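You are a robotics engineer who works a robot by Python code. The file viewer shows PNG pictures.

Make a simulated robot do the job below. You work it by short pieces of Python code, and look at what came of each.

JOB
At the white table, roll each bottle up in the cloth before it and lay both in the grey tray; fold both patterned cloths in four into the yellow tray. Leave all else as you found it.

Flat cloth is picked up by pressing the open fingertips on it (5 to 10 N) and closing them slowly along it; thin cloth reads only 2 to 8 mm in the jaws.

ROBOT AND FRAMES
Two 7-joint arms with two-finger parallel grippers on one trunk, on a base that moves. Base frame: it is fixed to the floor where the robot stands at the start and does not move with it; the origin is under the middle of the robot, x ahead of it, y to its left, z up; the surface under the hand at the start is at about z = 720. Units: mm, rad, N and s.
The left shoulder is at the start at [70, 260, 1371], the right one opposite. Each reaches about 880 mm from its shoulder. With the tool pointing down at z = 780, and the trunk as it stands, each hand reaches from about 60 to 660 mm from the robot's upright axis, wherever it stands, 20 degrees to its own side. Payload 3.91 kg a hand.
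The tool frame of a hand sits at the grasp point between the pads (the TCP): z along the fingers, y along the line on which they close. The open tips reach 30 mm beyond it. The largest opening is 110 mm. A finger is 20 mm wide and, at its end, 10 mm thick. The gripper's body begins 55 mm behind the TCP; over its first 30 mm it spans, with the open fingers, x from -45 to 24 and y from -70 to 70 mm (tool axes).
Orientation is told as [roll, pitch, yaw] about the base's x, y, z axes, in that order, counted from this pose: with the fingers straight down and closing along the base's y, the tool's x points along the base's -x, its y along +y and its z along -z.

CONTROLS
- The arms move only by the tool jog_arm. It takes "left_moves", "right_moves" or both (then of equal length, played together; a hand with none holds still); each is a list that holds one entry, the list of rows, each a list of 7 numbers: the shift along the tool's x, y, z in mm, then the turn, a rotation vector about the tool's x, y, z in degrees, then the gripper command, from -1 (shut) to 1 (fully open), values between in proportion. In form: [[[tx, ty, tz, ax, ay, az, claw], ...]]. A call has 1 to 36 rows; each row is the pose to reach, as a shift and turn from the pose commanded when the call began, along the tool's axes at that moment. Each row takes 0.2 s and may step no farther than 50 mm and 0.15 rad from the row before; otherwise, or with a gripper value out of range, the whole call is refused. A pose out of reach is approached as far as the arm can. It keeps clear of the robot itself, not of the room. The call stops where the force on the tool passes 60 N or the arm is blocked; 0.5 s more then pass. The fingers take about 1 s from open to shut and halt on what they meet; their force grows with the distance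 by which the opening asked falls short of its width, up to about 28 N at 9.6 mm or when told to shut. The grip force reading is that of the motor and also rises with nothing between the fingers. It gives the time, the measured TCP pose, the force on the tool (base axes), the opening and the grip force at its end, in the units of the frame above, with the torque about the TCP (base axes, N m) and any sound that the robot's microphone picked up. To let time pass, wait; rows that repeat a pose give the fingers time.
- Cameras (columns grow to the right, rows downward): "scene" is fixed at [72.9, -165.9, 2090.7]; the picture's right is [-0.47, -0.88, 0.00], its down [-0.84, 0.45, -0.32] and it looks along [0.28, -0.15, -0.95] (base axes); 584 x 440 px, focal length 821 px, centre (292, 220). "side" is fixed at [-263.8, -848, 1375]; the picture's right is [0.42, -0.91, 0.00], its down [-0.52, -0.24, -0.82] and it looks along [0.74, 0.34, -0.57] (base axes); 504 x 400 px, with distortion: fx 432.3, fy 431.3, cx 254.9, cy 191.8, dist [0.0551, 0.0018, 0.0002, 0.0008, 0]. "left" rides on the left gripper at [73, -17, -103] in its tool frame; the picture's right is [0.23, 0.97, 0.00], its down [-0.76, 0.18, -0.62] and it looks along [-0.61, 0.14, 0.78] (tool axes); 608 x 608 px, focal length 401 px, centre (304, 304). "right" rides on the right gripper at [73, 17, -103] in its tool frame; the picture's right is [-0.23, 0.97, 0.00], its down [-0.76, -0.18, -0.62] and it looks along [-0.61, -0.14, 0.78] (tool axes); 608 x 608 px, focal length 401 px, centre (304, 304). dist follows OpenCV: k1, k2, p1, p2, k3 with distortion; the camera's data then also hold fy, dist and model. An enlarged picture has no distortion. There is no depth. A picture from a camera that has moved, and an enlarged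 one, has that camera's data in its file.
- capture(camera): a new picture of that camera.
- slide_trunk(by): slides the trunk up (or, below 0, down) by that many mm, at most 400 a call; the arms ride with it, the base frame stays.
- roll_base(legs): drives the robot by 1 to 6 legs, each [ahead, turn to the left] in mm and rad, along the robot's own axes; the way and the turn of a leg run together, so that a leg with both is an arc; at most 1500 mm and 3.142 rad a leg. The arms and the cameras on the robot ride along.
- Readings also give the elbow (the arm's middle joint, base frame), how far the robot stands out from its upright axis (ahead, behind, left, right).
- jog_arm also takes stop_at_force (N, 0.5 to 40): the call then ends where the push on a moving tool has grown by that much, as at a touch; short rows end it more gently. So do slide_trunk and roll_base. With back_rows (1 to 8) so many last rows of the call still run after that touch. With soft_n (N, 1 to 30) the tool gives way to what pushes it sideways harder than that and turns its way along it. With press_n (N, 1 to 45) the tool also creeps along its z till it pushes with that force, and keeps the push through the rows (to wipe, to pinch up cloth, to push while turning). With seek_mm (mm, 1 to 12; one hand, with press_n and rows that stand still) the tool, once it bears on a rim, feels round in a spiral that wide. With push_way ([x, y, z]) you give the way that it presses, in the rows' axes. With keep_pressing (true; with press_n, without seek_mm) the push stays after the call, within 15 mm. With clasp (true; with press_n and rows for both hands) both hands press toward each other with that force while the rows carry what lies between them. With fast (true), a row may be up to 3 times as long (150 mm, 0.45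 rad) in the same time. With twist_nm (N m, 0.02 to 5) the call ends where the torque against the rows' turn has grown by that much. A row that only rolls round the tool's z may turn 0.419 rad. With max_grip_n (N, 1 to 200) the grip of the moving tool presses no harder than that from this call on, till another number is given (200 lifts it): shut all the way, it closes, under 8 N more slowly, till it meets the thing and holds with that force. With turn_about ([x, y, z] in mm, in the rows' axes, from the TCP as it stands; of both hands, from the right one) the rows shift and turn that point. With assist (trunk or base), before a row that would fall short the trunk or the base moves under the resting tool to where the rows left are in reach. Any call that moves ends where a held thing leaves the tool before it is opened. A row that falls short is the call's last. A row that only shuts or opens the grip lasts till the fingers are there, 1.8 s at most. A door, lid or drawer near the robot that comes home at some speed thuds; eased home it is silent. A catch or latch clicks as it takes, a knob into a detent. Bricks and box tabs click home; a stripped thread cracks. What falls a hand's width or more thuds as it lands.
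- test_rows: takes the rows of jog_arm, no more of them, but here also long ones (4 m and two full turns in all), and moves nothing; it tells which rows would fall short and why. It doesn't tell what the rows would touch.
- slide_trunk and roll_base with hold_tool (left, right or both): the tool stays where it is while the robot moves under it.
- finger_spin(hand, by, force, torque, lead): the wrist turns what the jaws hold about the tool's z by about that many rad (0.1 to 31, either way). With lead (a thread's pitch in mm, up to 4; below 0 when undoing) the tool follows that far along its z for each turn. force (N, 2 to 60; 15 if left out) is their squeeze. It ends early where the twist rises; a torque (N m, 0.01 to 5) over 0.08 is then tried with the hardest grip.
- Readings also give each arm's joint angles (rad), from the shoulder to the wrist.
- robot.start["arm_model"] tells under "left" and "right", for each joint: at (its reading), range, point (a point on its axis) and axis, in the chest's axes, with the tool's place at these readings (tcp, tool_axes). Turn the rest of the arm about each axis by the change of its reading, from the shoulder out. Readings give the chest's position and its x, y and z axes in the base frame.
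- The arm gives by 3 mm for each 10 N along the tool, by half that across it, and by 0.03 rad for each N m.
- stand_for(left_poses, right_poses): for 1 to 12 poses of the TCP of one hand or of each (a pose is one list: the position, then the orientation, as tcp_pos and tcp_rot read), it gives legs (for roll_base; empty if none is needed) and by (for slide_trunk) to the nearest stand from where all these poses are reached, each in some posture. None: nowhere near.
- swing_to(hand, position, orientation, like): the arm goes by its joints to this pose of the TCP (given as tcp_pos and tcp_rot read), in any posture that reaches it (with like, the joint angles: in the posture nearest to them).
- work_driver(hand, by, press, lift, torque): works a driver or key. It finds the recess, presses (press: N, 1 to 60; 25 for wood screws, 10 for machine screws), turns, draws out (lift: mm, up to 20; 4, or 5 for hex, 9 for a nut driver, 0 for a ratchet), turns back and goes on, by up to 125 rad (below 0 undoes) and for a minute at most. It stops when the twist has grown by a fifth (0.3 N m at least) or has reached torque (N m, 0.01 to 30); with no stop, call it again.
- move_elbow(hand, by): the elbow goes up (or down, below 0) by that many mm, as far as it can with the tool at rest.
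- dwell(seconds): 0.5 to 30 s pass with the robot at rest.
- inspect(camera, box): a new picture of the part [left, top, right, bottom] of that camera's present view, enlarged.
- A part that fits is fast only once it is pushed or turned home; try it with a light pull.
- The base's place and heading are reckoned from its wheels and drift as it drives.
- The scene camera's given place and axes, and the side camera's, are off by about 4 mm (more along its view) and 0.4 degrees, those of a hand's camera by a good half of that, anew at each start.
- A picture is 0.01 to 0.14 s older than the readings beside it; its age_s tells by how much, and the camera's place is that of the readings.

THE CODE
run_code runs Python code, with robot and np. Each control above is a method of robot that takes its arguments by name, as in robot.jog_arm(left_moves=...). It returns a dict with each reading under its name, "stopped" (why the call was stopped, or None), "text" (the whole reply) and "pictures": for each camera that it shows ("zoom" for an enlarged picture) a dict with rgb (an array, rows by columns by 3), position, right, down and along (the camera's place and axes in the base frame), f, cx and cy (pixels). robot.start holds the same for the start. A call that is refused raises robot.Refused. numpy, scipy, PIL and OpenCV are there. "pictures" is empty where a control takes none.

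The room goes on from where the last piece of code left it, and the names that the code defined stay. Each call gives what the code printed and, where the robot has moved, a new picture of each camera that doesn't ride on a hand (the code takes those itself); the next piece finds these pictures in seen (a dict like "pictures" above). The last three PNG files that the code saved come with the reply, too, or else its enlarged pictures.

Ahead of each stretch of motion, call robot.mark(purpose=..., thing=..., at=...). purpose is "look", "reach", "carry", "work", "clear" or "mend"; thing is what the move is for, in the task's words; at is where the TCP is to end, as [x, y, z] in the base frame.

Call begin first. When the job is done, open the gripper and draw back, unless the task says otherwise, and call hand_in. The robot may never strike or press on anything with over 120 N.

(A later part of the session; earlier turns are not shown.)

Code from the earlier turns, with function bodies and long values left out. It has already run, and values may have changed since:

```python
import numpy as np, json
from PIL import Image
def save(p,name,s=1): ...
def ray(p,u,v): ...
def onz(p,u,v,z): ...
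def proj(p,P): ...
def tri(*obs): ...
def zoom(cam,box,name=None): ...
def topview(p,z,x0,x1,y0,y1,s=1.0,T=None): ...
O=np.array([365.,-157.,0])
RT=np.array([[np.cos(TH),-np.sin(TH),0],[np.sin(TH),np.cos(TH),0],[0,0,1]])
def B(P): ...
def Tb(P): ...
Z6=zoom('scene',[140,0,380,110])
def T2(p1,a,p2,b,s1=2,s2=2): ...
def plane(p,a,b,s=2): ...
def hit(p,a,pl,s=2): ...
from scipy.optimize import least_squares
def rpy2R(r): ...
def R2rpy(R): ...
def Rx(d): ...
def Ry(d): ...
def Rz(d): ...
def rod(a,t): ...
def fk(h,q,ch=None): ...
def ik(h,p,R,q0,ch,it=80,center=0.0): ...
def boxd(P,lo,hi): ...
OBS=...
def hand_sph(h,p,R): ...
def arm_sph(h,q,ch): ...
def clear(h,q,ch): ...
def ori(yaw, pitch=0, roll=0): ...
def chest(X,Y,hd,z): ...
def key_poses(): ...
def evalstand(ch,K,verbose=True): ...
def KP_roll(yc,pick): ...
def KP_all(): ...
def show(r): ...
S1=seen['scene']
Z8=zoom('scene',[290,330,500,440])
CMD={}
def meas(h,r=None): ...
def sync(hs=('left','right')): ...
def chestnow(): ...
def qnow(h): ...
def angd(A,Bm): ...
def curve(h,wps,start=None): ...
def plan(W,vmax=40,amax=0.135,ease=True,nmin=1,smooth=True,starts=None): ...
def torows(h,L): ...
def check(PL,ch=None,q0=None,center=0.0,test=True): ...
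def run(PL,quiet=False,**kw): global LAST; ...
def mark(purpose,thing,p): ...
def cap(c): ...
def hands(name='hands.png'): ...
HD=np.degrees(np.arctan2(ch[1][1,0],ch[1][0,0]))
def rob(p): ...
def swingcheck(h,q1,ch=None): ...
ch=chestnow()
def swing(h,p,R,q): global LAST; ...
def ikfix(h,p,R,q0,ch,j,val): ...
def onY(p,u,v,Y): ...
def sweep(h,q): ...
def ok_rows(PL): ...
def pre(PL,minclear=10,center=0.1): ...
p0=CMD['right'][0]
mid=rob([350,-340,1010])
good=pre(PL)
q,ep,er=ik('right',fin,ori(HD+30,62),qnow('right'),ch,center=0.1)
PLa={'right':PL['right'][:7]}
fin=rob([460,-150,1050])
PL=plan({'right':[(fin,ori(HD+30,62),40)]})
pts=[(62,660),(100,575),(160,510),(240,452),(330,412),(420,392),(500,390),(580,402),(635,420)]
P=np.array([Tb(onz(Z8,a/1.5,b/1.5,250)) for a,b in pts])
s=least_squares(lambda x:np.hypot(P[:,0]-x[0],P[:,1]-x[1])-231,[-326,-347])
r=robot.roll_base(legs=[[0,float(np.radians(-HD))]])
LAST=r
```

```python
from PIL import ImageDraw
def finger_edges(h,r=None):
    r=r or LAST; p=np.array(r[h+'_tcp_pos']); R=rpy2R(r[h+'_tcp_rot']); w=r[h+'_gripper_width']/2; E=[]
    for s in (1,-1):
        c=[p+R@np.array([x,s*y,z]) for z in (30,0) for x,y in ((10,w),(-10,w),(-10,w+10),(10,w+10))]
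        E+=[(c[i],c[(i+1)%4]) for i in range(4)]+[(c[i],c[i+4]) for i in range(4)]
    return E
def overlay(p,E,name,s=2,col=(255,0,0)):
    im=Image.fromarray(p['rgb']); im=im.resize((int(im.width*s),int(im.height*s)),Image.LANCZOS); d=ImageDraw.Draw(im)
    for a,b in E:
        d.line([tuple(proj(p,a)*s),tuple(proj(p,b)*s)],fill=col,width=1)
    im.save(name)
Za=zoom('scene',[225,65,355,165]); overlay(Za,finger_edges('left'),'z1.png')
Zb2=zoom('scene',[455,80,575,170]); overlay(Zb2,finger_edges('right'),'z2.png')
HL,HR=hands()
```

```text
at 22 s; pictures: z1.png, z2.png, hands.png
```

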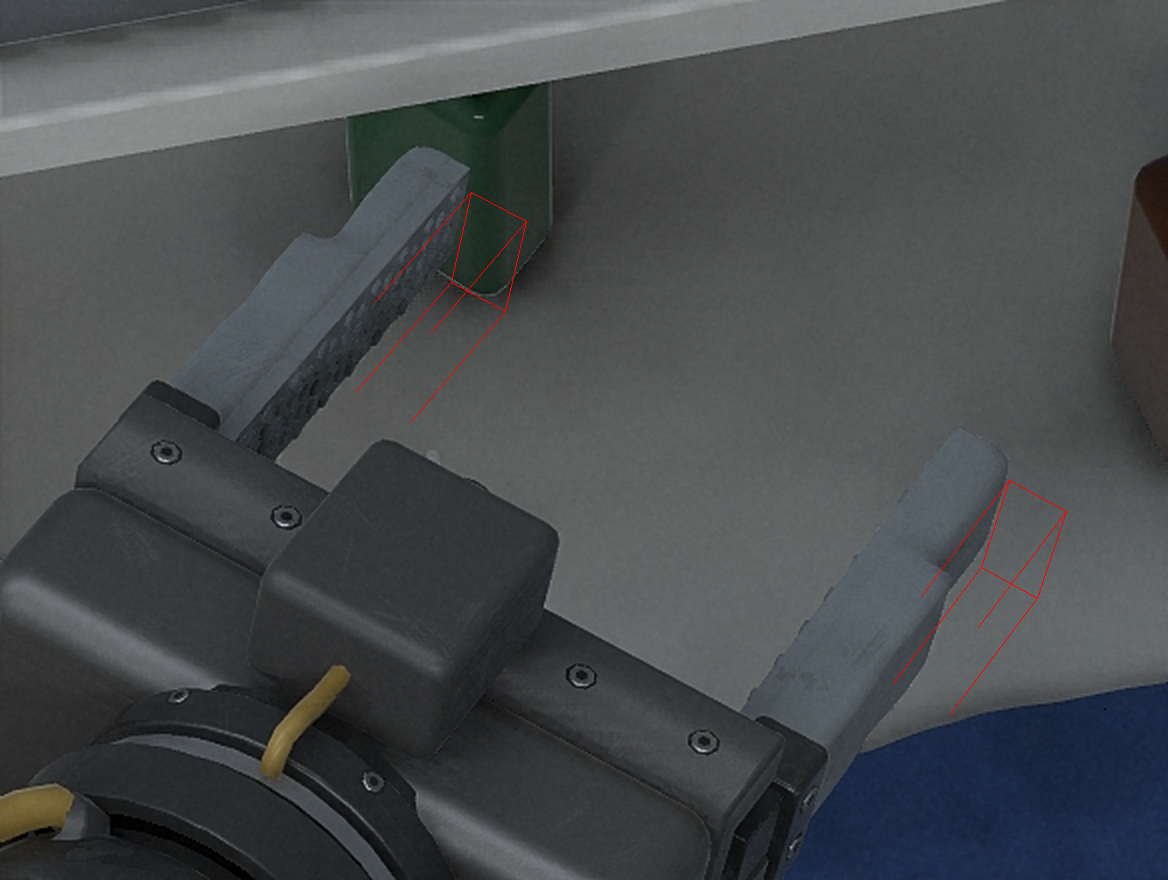

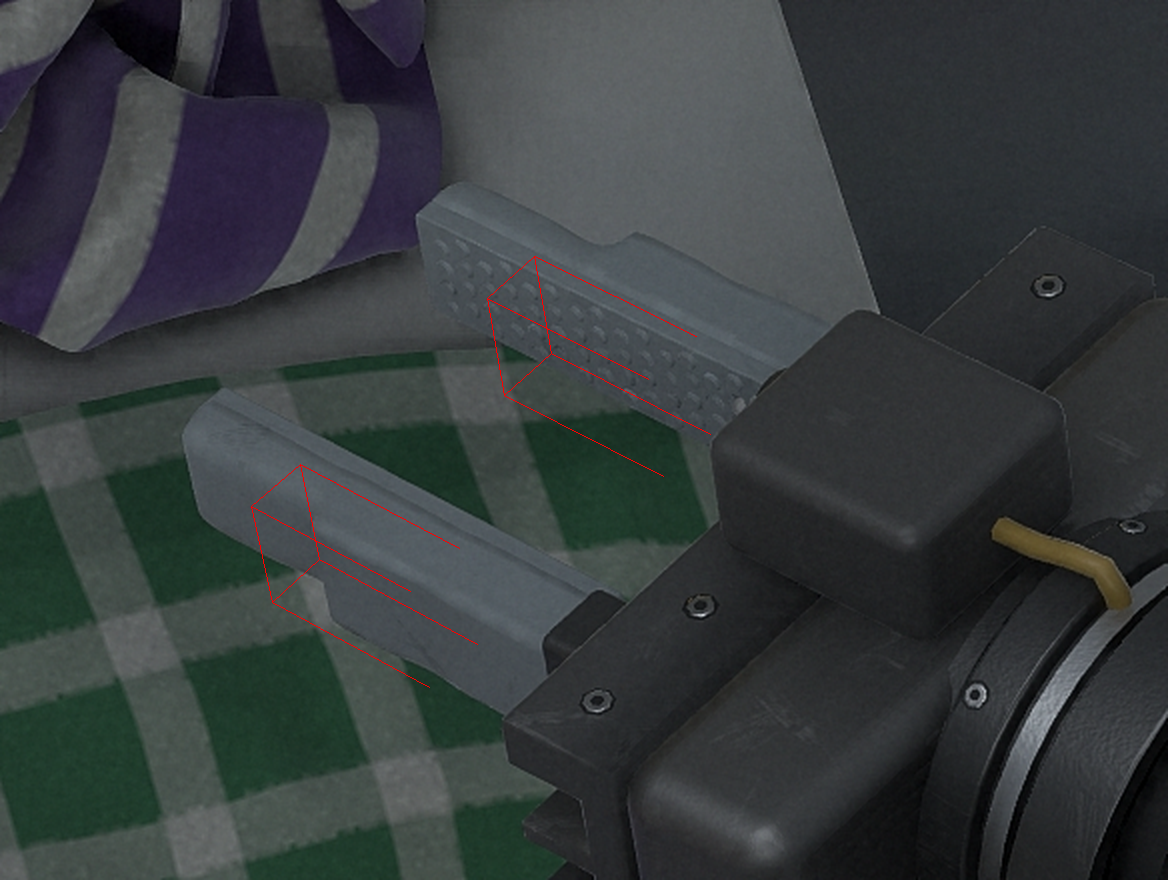

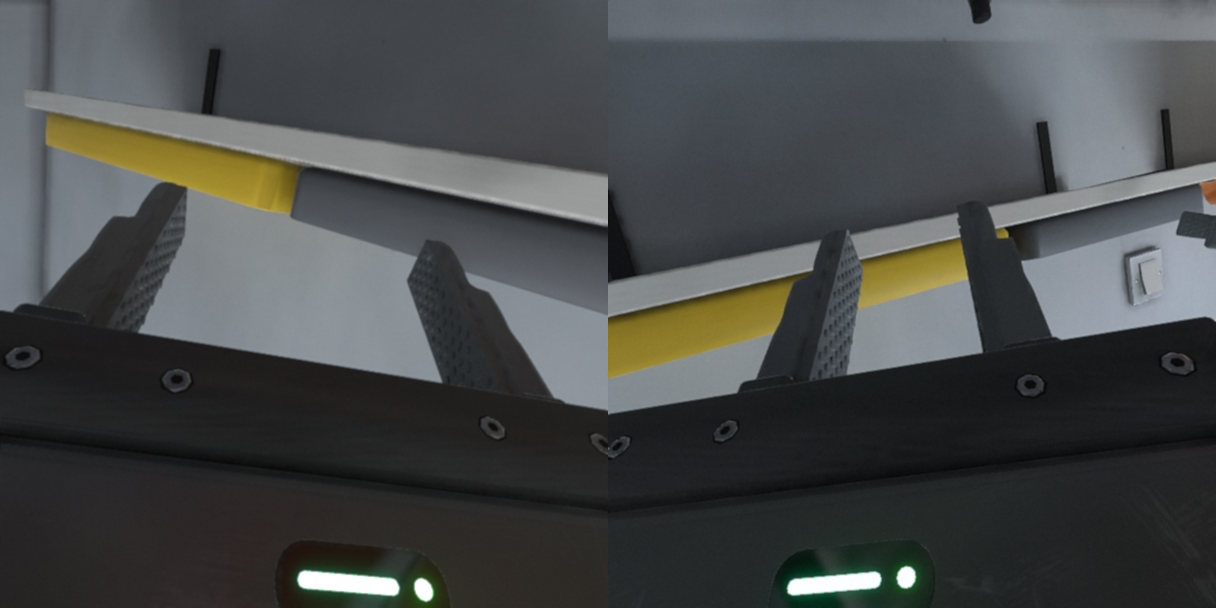

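```python
def tipc(h,s,x=-10,r=None):
    r=r or LAST; p=np.array(r[h+'_tcp_pos']); R=rpy2R(r[h+'_tcp_rot']); return p+R@np.array([x,s*r[h+'_gripper_width']/2,30])
CAL=[(Za,tipc('left',1),(469/2,170/2)),(Za,tipc('left',-1),(960/2,429/2)),(Zb2,tipc('right',-1),(416/2,214/2)),(Zb2,tipc('right',1),(223/2,388/2))]
for p,P,uv in CAL: print(proj(p,P)*2,uv, Tb(onz(p,*uv,P[2]))-Tb(P))
for uv in [(214,50),(208,113)]:
    o,d=ray(HL,*uv); o=Tb(o); d=d@RT; print([o+d*(X-o[0])/d[0] for X in (510,450,400)])
for uv in [(1042-608,123),(1050-608,190)]:
    o,d=ray(HR,*uv); o=Tb(o); d=d@RT; print([o+d*(X-o[0])/d[0] for X in (510,450,400)])
c2=chestnow(); c2=(c2[0]+[13,9,-240],c2[1]); print([clear(h,qnow(h),c2) for h in ('left','right')])
mark('reach','green bottle',[191,-195,845])
r=robot.slide_trunk(by=-240); LAST=r; sync(); show(r); print(chestnow()[0])
Za1=zoom('scene',[225,115,345,205]); overlay(Za1,finger_edges('left'),'z1.png')
Zb1=zoom('scene',[410,130,530,220]); overlay(Zb1,finger_edges('right'),'z2.png')
HL,HR=hands()
```

```text
[527. 222.] (234.5, 85.0) [10.5  7.2  0. ]
[1010.   480.9] (480.0, 214.5) [10.   5.7  0. ]
[487.2 298.4] (208.0, 107.0) [14.9  6.5  0. ]
[300.1 464.2] (111.5, 194.0) [13.7  7.8  0. ]
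[array([ 510. , -645.2,  914.3]), array([ 450. , -571.2,  933.9]), array([ 400. , -509.5,  950.2])]
[array([ 510. , -640.4,  996.8]), array([ 450. , -567.1, 1004.7]), array([ 400. , -506. , 1011.3])]
[array([510. , -60.1, 911.8]), array([ 450. , -118.5,  926.8]), array([ 400. , -167.2,  939.3])]
[array([ 510. ,  -63.1, 1011.6]), array([ 450. , -121.2, 1014.4]), array([ 400. , -169.5, 1016.7])]
[(64, 'table', 0), (46, 'table', 0)]
stopped: None | clock 25.0
left T [ 190.6 -194.6  846. ] F [ 0.1 -0.8  0.3] w 86.4 gf 0.1 q [0.391, 0.749, -0.707, 2.147, -0.389, -0.532, 0.965]
right T [ 136.1 -486.5  811.6] F [-0.5  1.1 -1.5] w 39.2 gf 0.0 q [0.199, 0.714, -0.763, 2.323, -0.127, -0.922, 0.796]
[-326.1 -345.3 1131.1]
at 25 s; pictures: scene, side, z1.png, z2.png, hands.png
```

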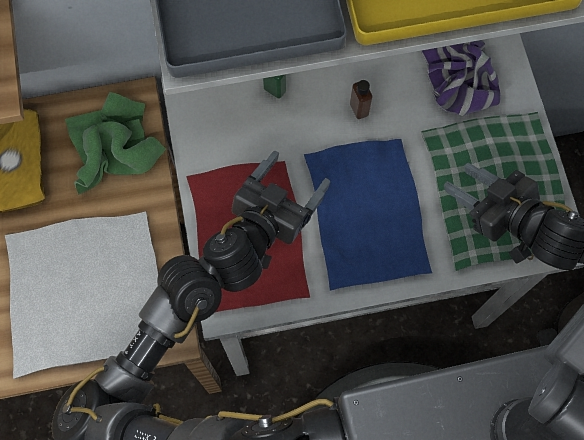

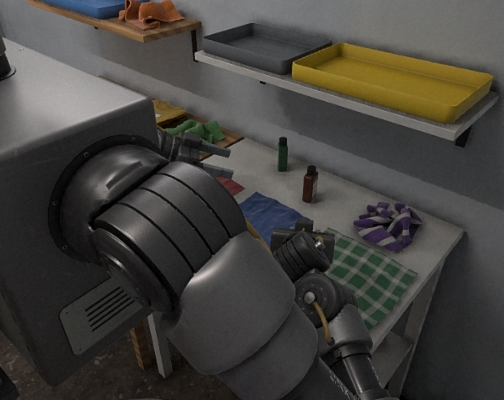

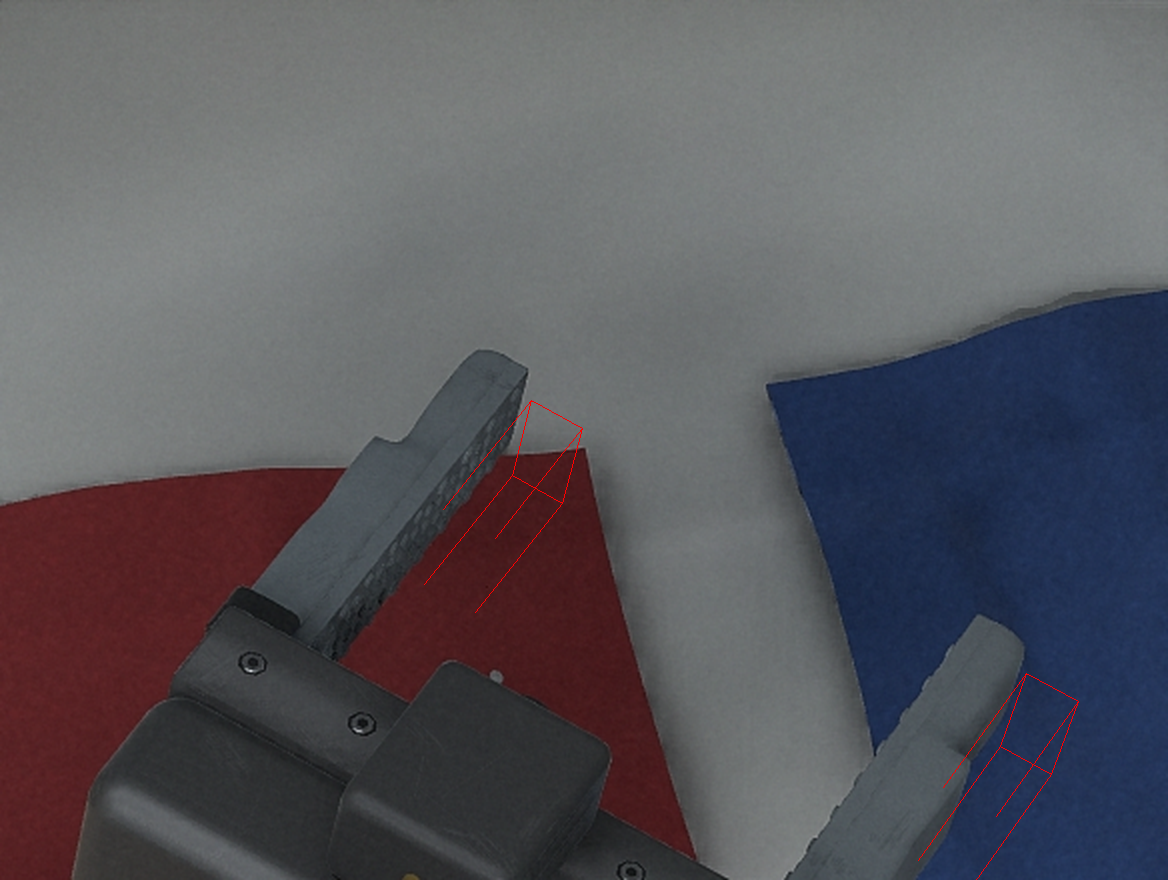

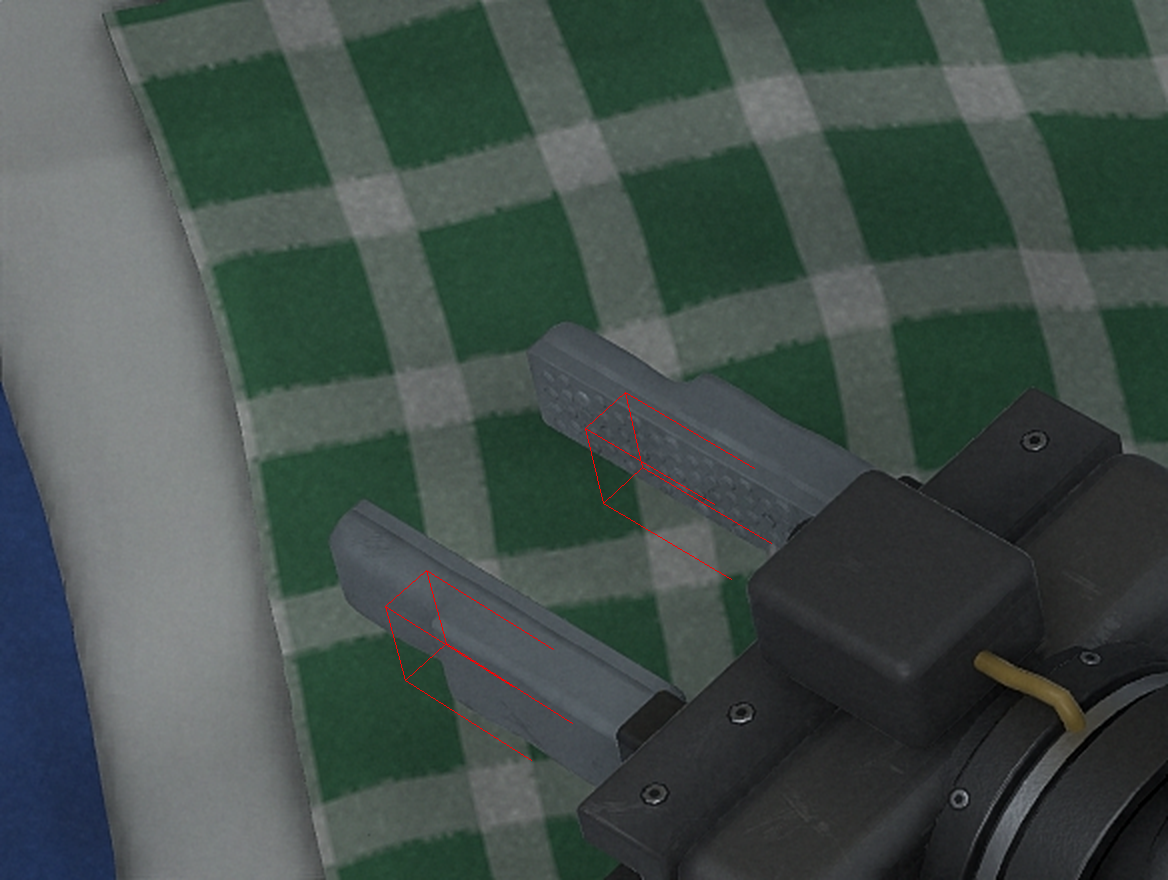

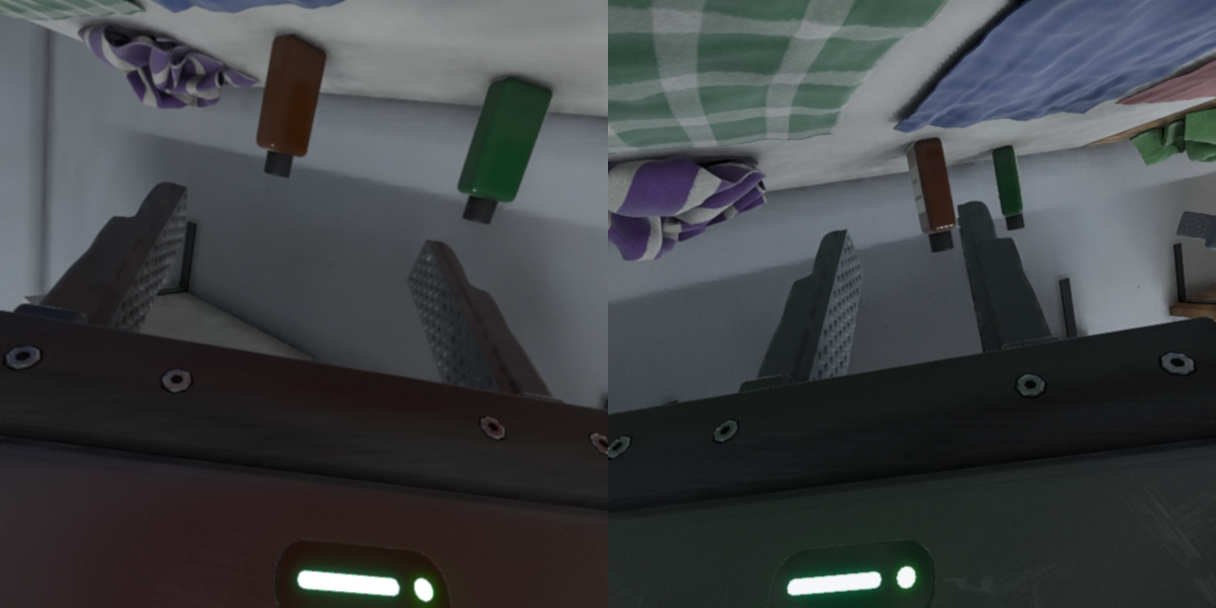

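```python
CAL+=[(Za1,tipc('left',1),(528/2,371/2)),(Za1,tipc('left',-1),(977/2,614/2)),(Zb1,tipc('right',-1),(528/2,351/2)),(Zb1,tipc('right',1),(362/2,498/2))]
A=np.array([P for p,P,uv in CAL]); Bw=np.array([onz(p,*uv,P[2]) for p,P,uv in CAL]); print(Tb(Bw)-Tb(A))
def f(x): return ((Bw@Rz(x[2]).T+[x[0],x[1],0])-A)[:,:2].ravel()
s=least_squares(f,[0,0,0]); print(s.x.round(2).tolist(),s.fun)
CR=Rz(s.x[2]); Ct=np.array([s.x[0],s.x[1],0])
O_old,RT_old=O.copy(),RT.copy()
O=CR@O_old+Ct; RT=CR@RT_old
def fx(p):
    q=dict(p); q['position']=CR@p['position']+Ct
    for k in ('right','down','along'): q[k]=CR@p[k]
    return q
def cap(c):
    p=robot.capture(camera=c)['pictures'][c]; return fx(p) if c in('scene','side') else p
def zoom(cam,box,name=None,s=1):
    p=robot.inspect(camera=cam,box=[int(x) for x in box])['pictures']['zoom']
    if name: save(p,name,s)
    return fx(p) if cam in('scene','side') else p
sync(); print(chestnow(),CMD)
ZL=zoom('left',[440,60,590,240],'z1.png',1.4); ZR=zoom('right',[280,120,440,270],'z2.png',1.4); ZL2=zoom('left',[220,20,370,190],'z3.png',1.4)
```

```text
[[10.5  7.2  0. ]
 [10.   5.7  0. ]
 [14.9  6.5  0. ]
 [13.7  7.8  0. ]
 [12.   7.1  0. ]
 [11.9  5.9  0. ]
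 [15.7  6.1  0. ]
 [14.9  7.6  0. ]]
[-7.12, 3.47, -0.77] [-0.4 -0.1 -1.9 -0.4  0.1 -0.  -0.3  1.7  1.  -0.7 -0.  -0.8  0.7 -0.7
  0.9  1.1]
(array([-313.1, -345.4, 1131.1]), array([[ 1., -0., -0.],
       [ 0.,  1.,  0.],
       [ 0.,  0.,  1.]])) {'left': (array([ 201.5, -187.8,  846. ]), array([[-0.3,  0.7,  0.7],
       [ 0.2,  0.8, -0.6],
       [-0.9,  0. , -0.3]])), 'right': (array([ 151. , -480.5,  811.6]), array([[-0.4, -0.5,  0.8],
       [-0.2,  0.8,  0.5],
       [-0.9, -0. , -0.5]]))}
at 25 s; pictures: z1.png, z2.png, z3.png
```

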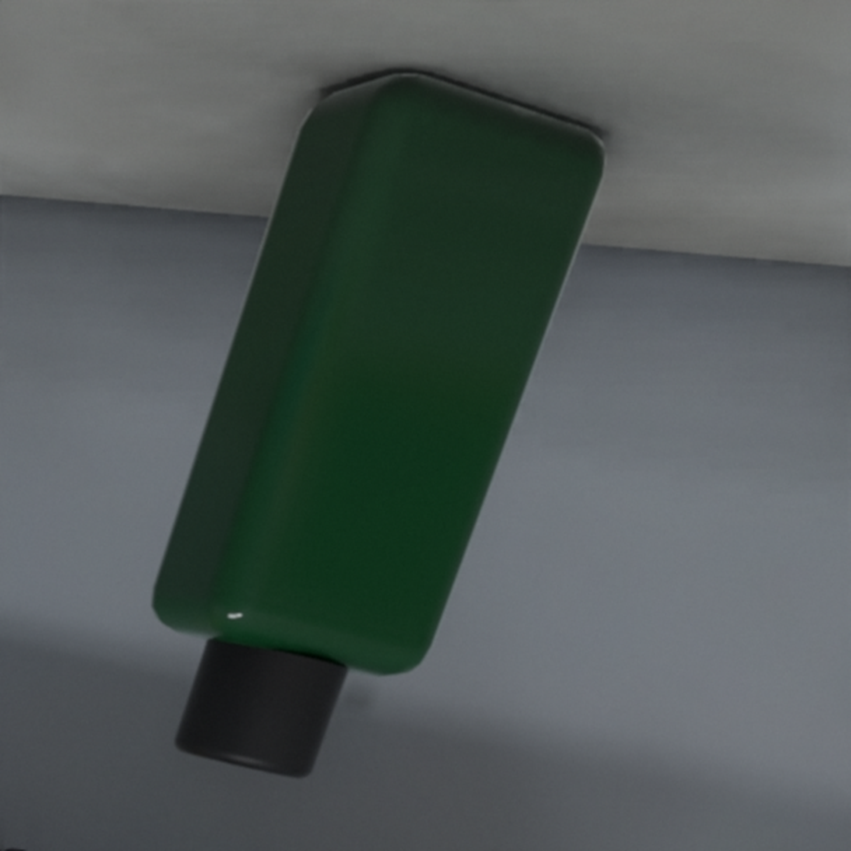

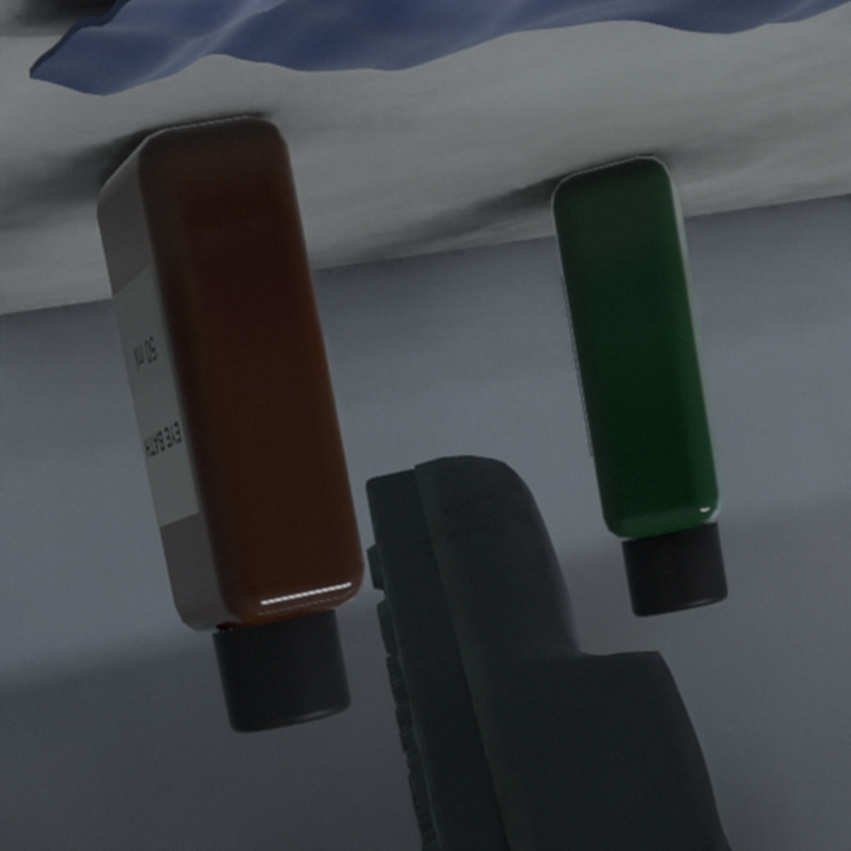

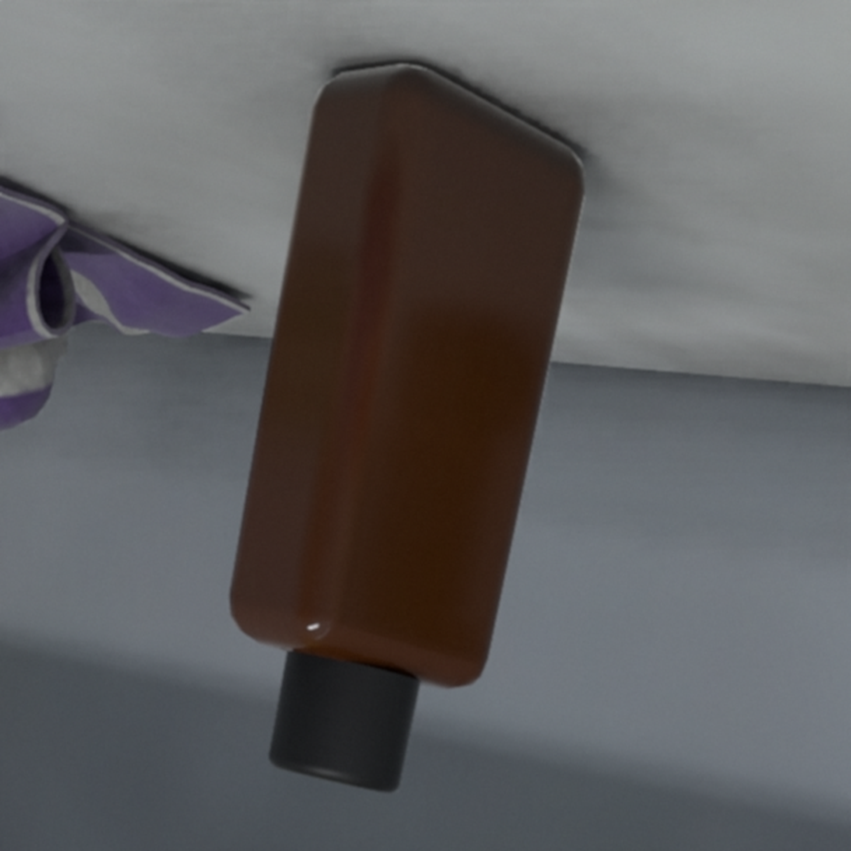

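```python
print('green cap',T2(ZL,(243,758),ZR,(681,604),1.4,1.4)); print('brown cap',T2(ZL2,(335,772),ZR,(292,716),1.4,1.4))
def boxE(c,hd,a=38,b=24,z0=720,z1=800):
    R=Rz(hd); cs=[B(np.r_[c[:2],0]+R@np.array([sx*a/2,sy*b/2,0])+[0,0,z]) for z in (z0,z1) for sx,sy in ((1,1),(1,-1),(-1,-1),(-1,1))]
    return [(cs[i],cs[(i+1)%4]) for i in range(4)]+[(cs[4+i],cs[4+(i+1)%4]) for i in range(4)]+[(cs[i],cs[i+4]) for i in range(4)]
g=T2(ZL,(243,758),ZR,(681,604),1.4,1.4)[0]; bb=T2(ZL2,(335,772),ZR,(292,716),1.4,1.4)[0]
E=boxE(g,47,z1=803)+boxE(bb,12.5,z1=799)
overlay(ZL,E,'z1.png',1.4); overlay(ZR,E,'z2.png',1.4); overlay(fx(Z6),E,'z3.png',2)
```

```text
green cap (array([ 438.1, -197.1,  816.3]), [1.4, 1.4])
brown cap (array([ 367. , -345.2,  816.4]), [1.0, 1.0])
at 25 s; pictures: z1.png, z2.png, z3.png
```

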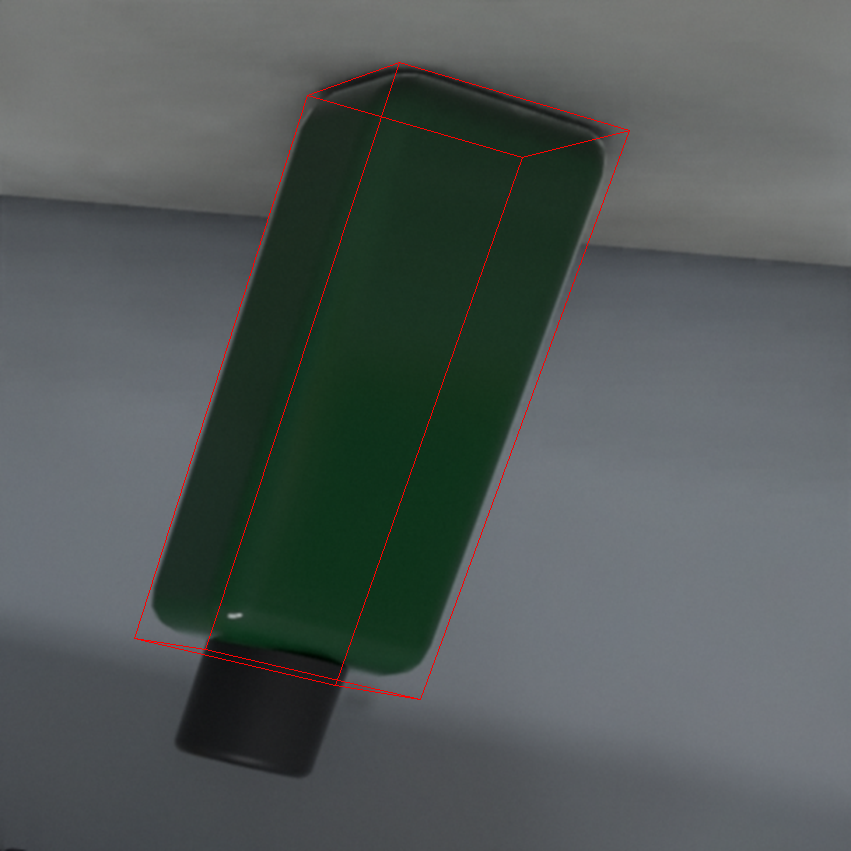

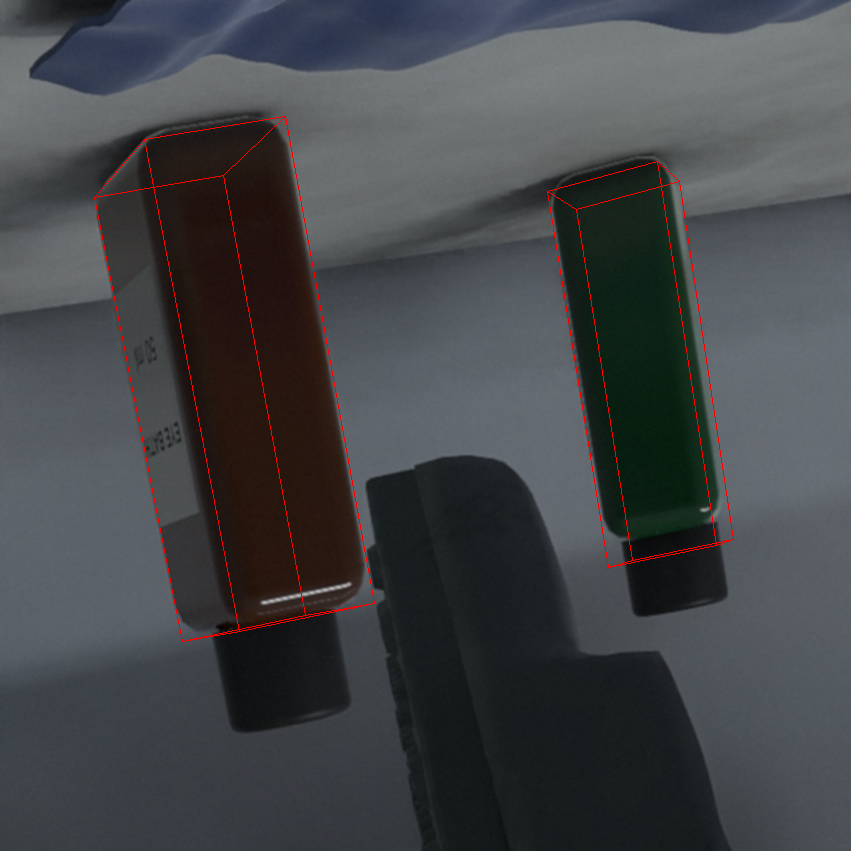

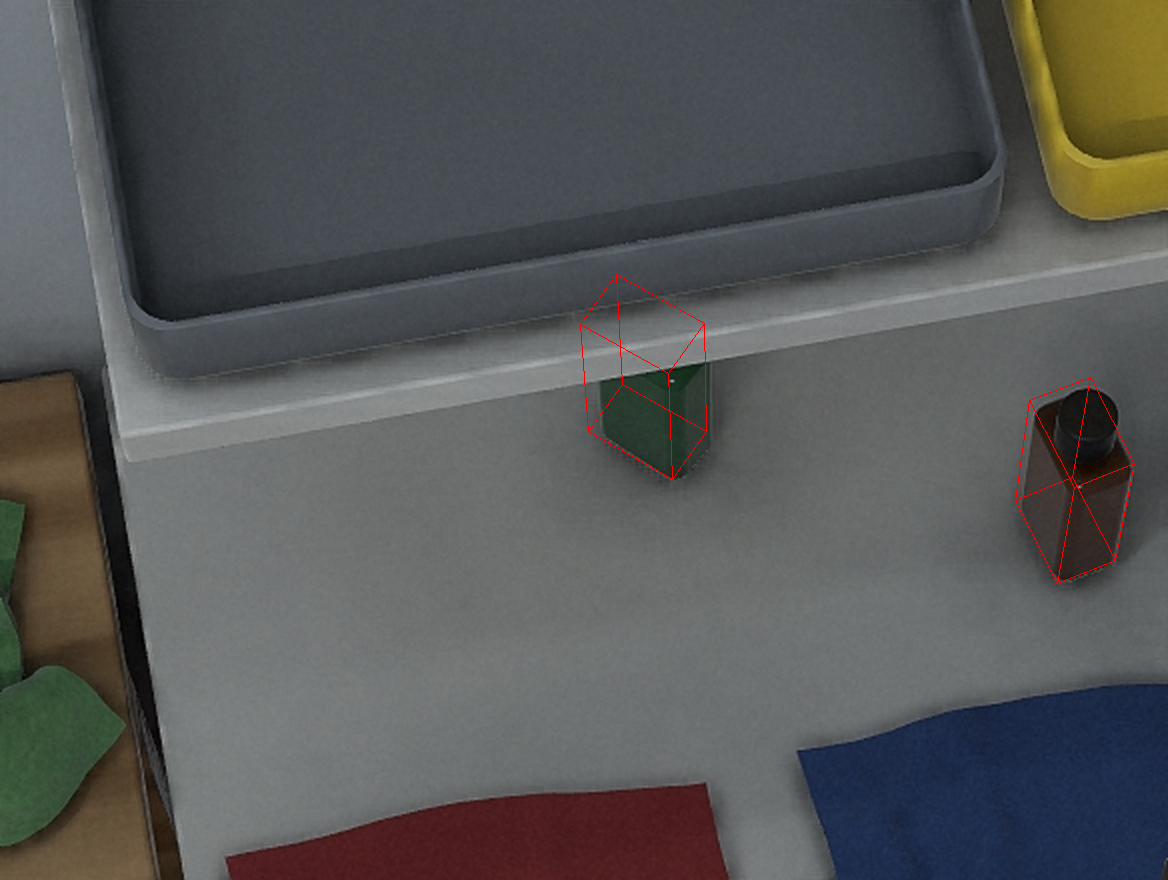

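```python
def top(p,x0,x1,y0,y1,s=3.0,z=722,name=None,grid=20,pts=()):
    im=topview(p,z,x0,x1,y0,y1,s,T=B); im=np.clip((im/255.)**0.75*255,0,255).astype(np.uint8)
    I=Image.fromarray(im); d=ImageDraw.Draw(I)
    if grid:
        for x in np.arange(np.ceil(x0/grid)*grid,x1,grid):
            d.line([(0,(x1-x)*s),(8,(x1-x)*s)],fill=(255,255,0)); d.text((10,(x1-x)*s-5),str(int(x)),fill=(255,255,0))
            for y in np.arange(np.ceil(y0/grid)*grid,y1,grid): d.ellipse([(y1-y)*s-1,(x1-x)*s-1,(y1-y)*s+1,(x1-x)*s+1],fill=(255,255,0))
        for y in np.arange(np.ceil(y0/grid)*grid,y1,grid*(1 if s*grid>35 else 2)): d.text(((y1-y)*s-10,2),str(int(y)),fill=(255,255,0))
    for P in pts: d.ellipse([(y1-P[1])*s-3,(x1-P[0])*s-3,(y1-P[1])*s+3,(x1-P[0])*s+3],outline=(0,255,255))
    if name: I.save(name)
    return im
top(fx(S1),0,330,-440,30,2.6,name='z1.png')
def bottle_grasp(c,hd,al=66,hz=57,beyond=5):
    hvec=np.array([np.cos(np.radians(hd)),np.sin(np.radians(hd)),0]); R=ori(hd,al)
    tip=np.r_[c[:2],720+hz]+beyond*hvec; return tip-30*R[:,2],R,hvec
GP,GR,gh=bottle_grasp(np.array([437,-198]),-43)
PL=plan({'left':[(GP-70*gh+[0,0,22],GR,72),(GP-30*gh+[0,0,3],GR,66),(GP,GR,66)]}); print(GP); pre(PL,5)
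```

```text
[ 420.6 -182.7  789.2]
left rows 8 min clear (16, 'table', 0, 7) max err 0.0 q [0.85, 0.43, -0.85, 1.14, -0.53, -0.06, 0.8] elbow [ 23.  64. 913.]
test: every row is in reach
at 25 s; pictures: scene, side, z1.png
```

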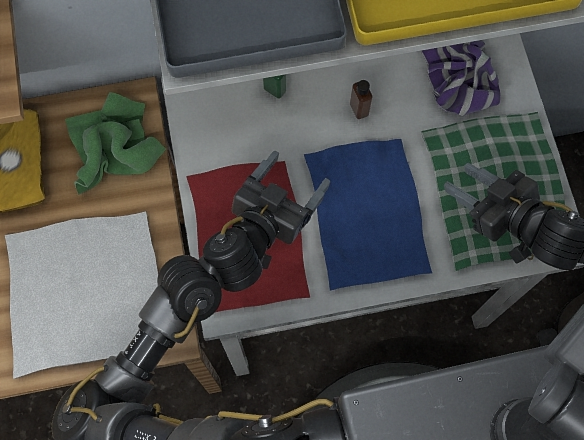

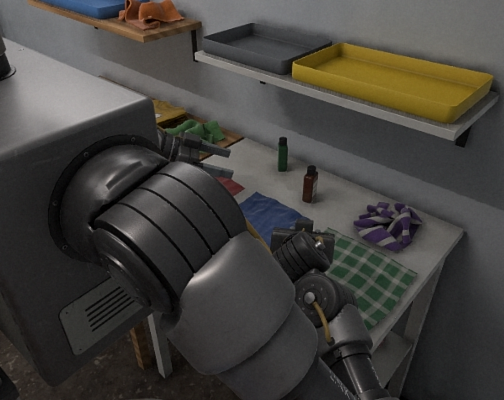

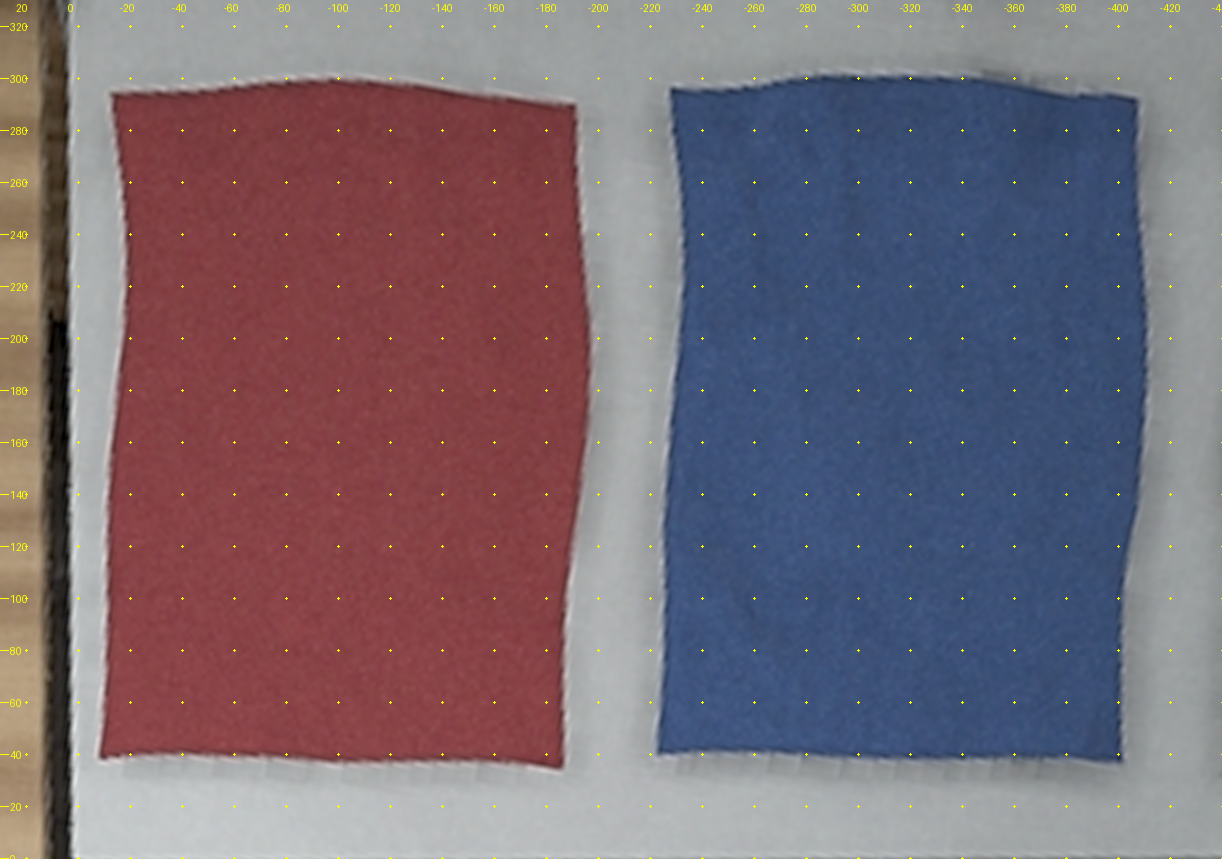

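```python
mark('reach','green bottle',GP)
r=run(PL)
HL=cap('left'); overlay(HL,boxE(np.array([437,-198]),47,37,23.5,z1=799)+finger_edges('left'),'z1.png',1.5)
Zs=zoom('side',[225,110,335,200],'z2.png',1.6)
```

```text
stopped: None | clock 27.1
left T [ 420.9 -183.   788.5] F [ 0.3 -1.   0.2] w 67.4 gf 0.1 q [0.836, 0.419, -0.808, 1.133, -0.555, -0.072, 0.761]
right T [ 150.7 -480.4  810.8] F [-0.4  1.3 -1.4] w 39.2 gf 0.1 q [0.194, 0.712, -0.763, 2.323, -0.124, -0.922, 0.791]
  >> ["left joints allow a turn about the tool's z of: [4.887, -3.491]"]
  clear {'left': (16, 'table', 0)}
at 27 s; pictures: scene, side, z1.png, z2.png
```

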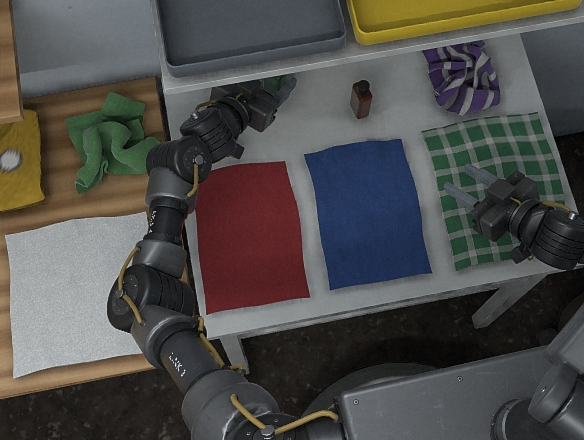

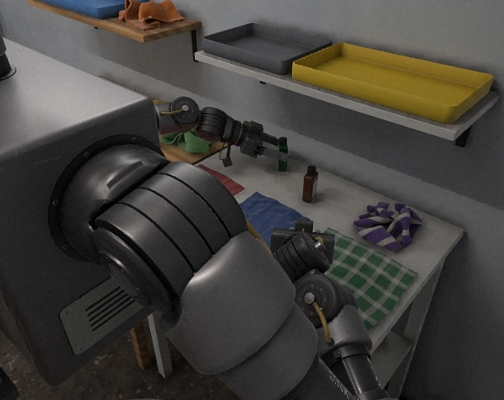

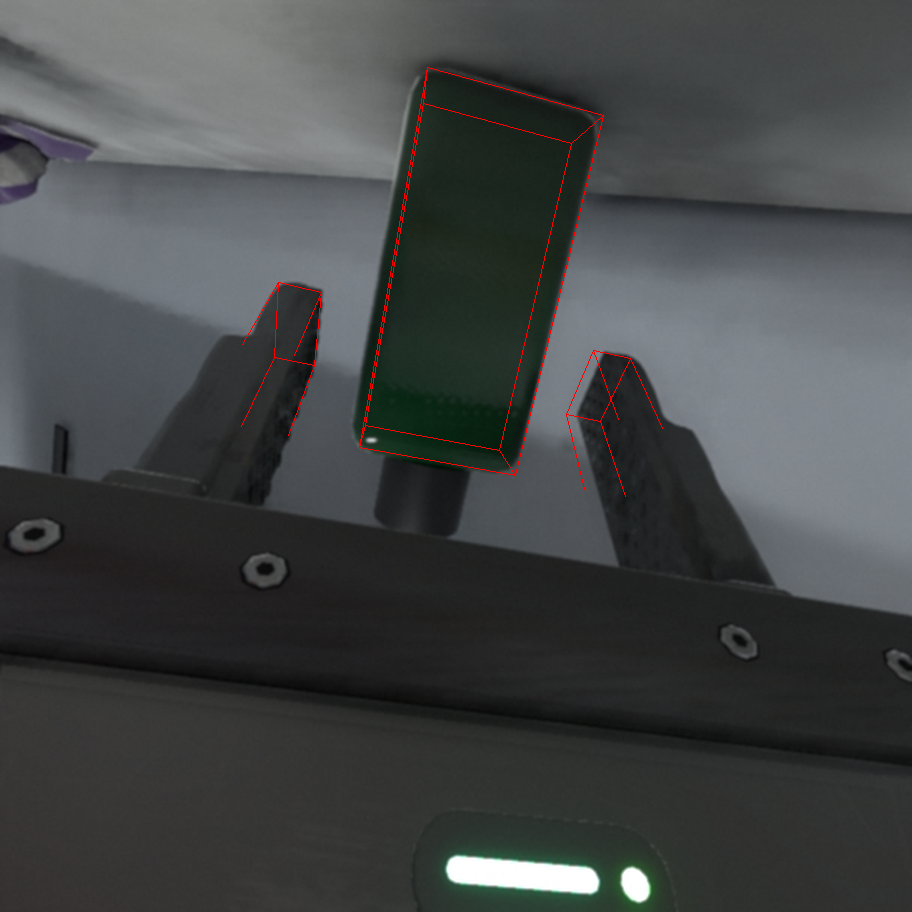

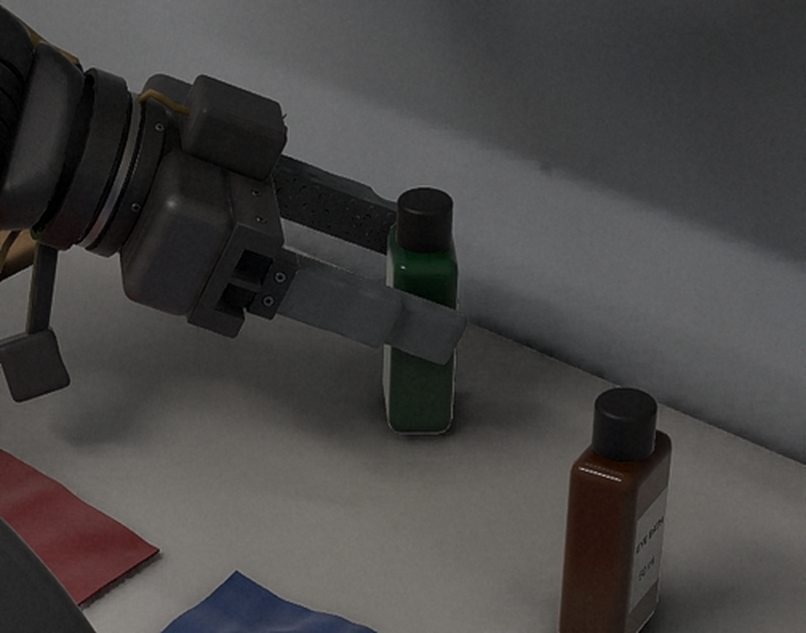

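```python
def hold(h,ws,dp=None,**kw):
    p,R=CMD[h]; n=len(ws)
    return run({h:[(p+(0 if dp is None else np.array(dp)*(i+1)/n),R,w) for i,w in enumerate(ws)]},**kw)
mark('reach','green bottle',GP)
r=hold('left',[46,0],dp=-1.2*GR[:,1],max_grip_n=14)
def lay_pose(x,yc,hd=-91.3,al=66,hz=57,beyond=5):
    R=ori(hd,al-90); hv=np.array([np.cos(np.radians(hd)),np.sin(np.radians(hd)),0])
    tip=np.array([x,yc,723+11.75-beyond])+hv*(hz-48); return tip-30*R[:,2],R
LP,LR=lay_pose(140,-102); print(LP)
PL=plan({'left':[(GP+[-14,10,22],GR,0),([300,-140,830],ori(-55,52),0),([190,-124,815],ori(-80,5),0),(LP+[0,0,22],LR,0),(LP+[0,0,6],LR,0)]}); print(pre(PL,10))
```

```text
stopped: None | clock 28.9
left T [ 420.5 -184.3  787.8] F [ 0.5 -1.2  0.3] w 39.8 gf 13.7 q [0.834, 0.417, -0.808, 1.134, -0.553, -0.073, 0.761]
right T [ 150.6 -480.5  810.6] F [-0.5  1.3 -1.3] w 39.2 gf 0.0 q [0.194, 0.712, -0.763, 2.321, -0.124, -0.92, 0.791]
  >> ["left joints allow a turn about the tool's z of: [4.887, -3.491]"]
  clear {'left': (15, 'table', 0)}
[ 139.5 -123.2  757.2]
left rows 16 min clear (34, 'table', 0, 0) max err 0.0 q [1.67, 0.13, -2.23, 1.83, -1.34, -0.05, 1.61] elbow [ 126.  -46. 1149.]
test: every row is in reach
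True
at 29 s; pictures: scene, side
```

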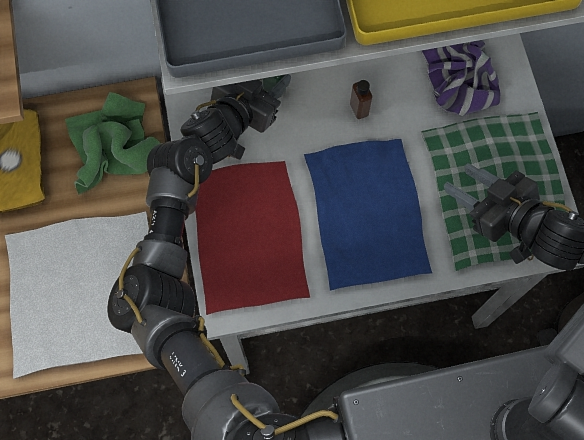

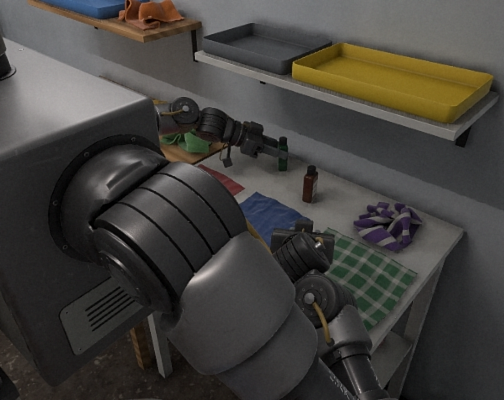

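```python
mark('carry','green bottle',LP)
r=run(PL)
HL,HR=hands()
```

```text
stopped: None | clock 32.6
left T [ 140.2 -123.1  761.6] F [-0.1 -0.7 -0.8] w 39.8 gf 12.6 q [1.649, 0.14, -2.204, 1.822, -1.367, -0.061, 1.609]
right T [ 150.7 -480.2  810.6] F [-0.2  1.3 -1.6] w 39.2 gf 0.0 q [0.194, 0.712, -0.763, 2.321, -0.12, -0.92, 0.787]
  >> ["left joints allow a turn about the tool's z of: [4.712, -1.396]"]
  clear {'left': (76, 'table', 1)}
at 33 s; pictures: scene, side, hands.png
```

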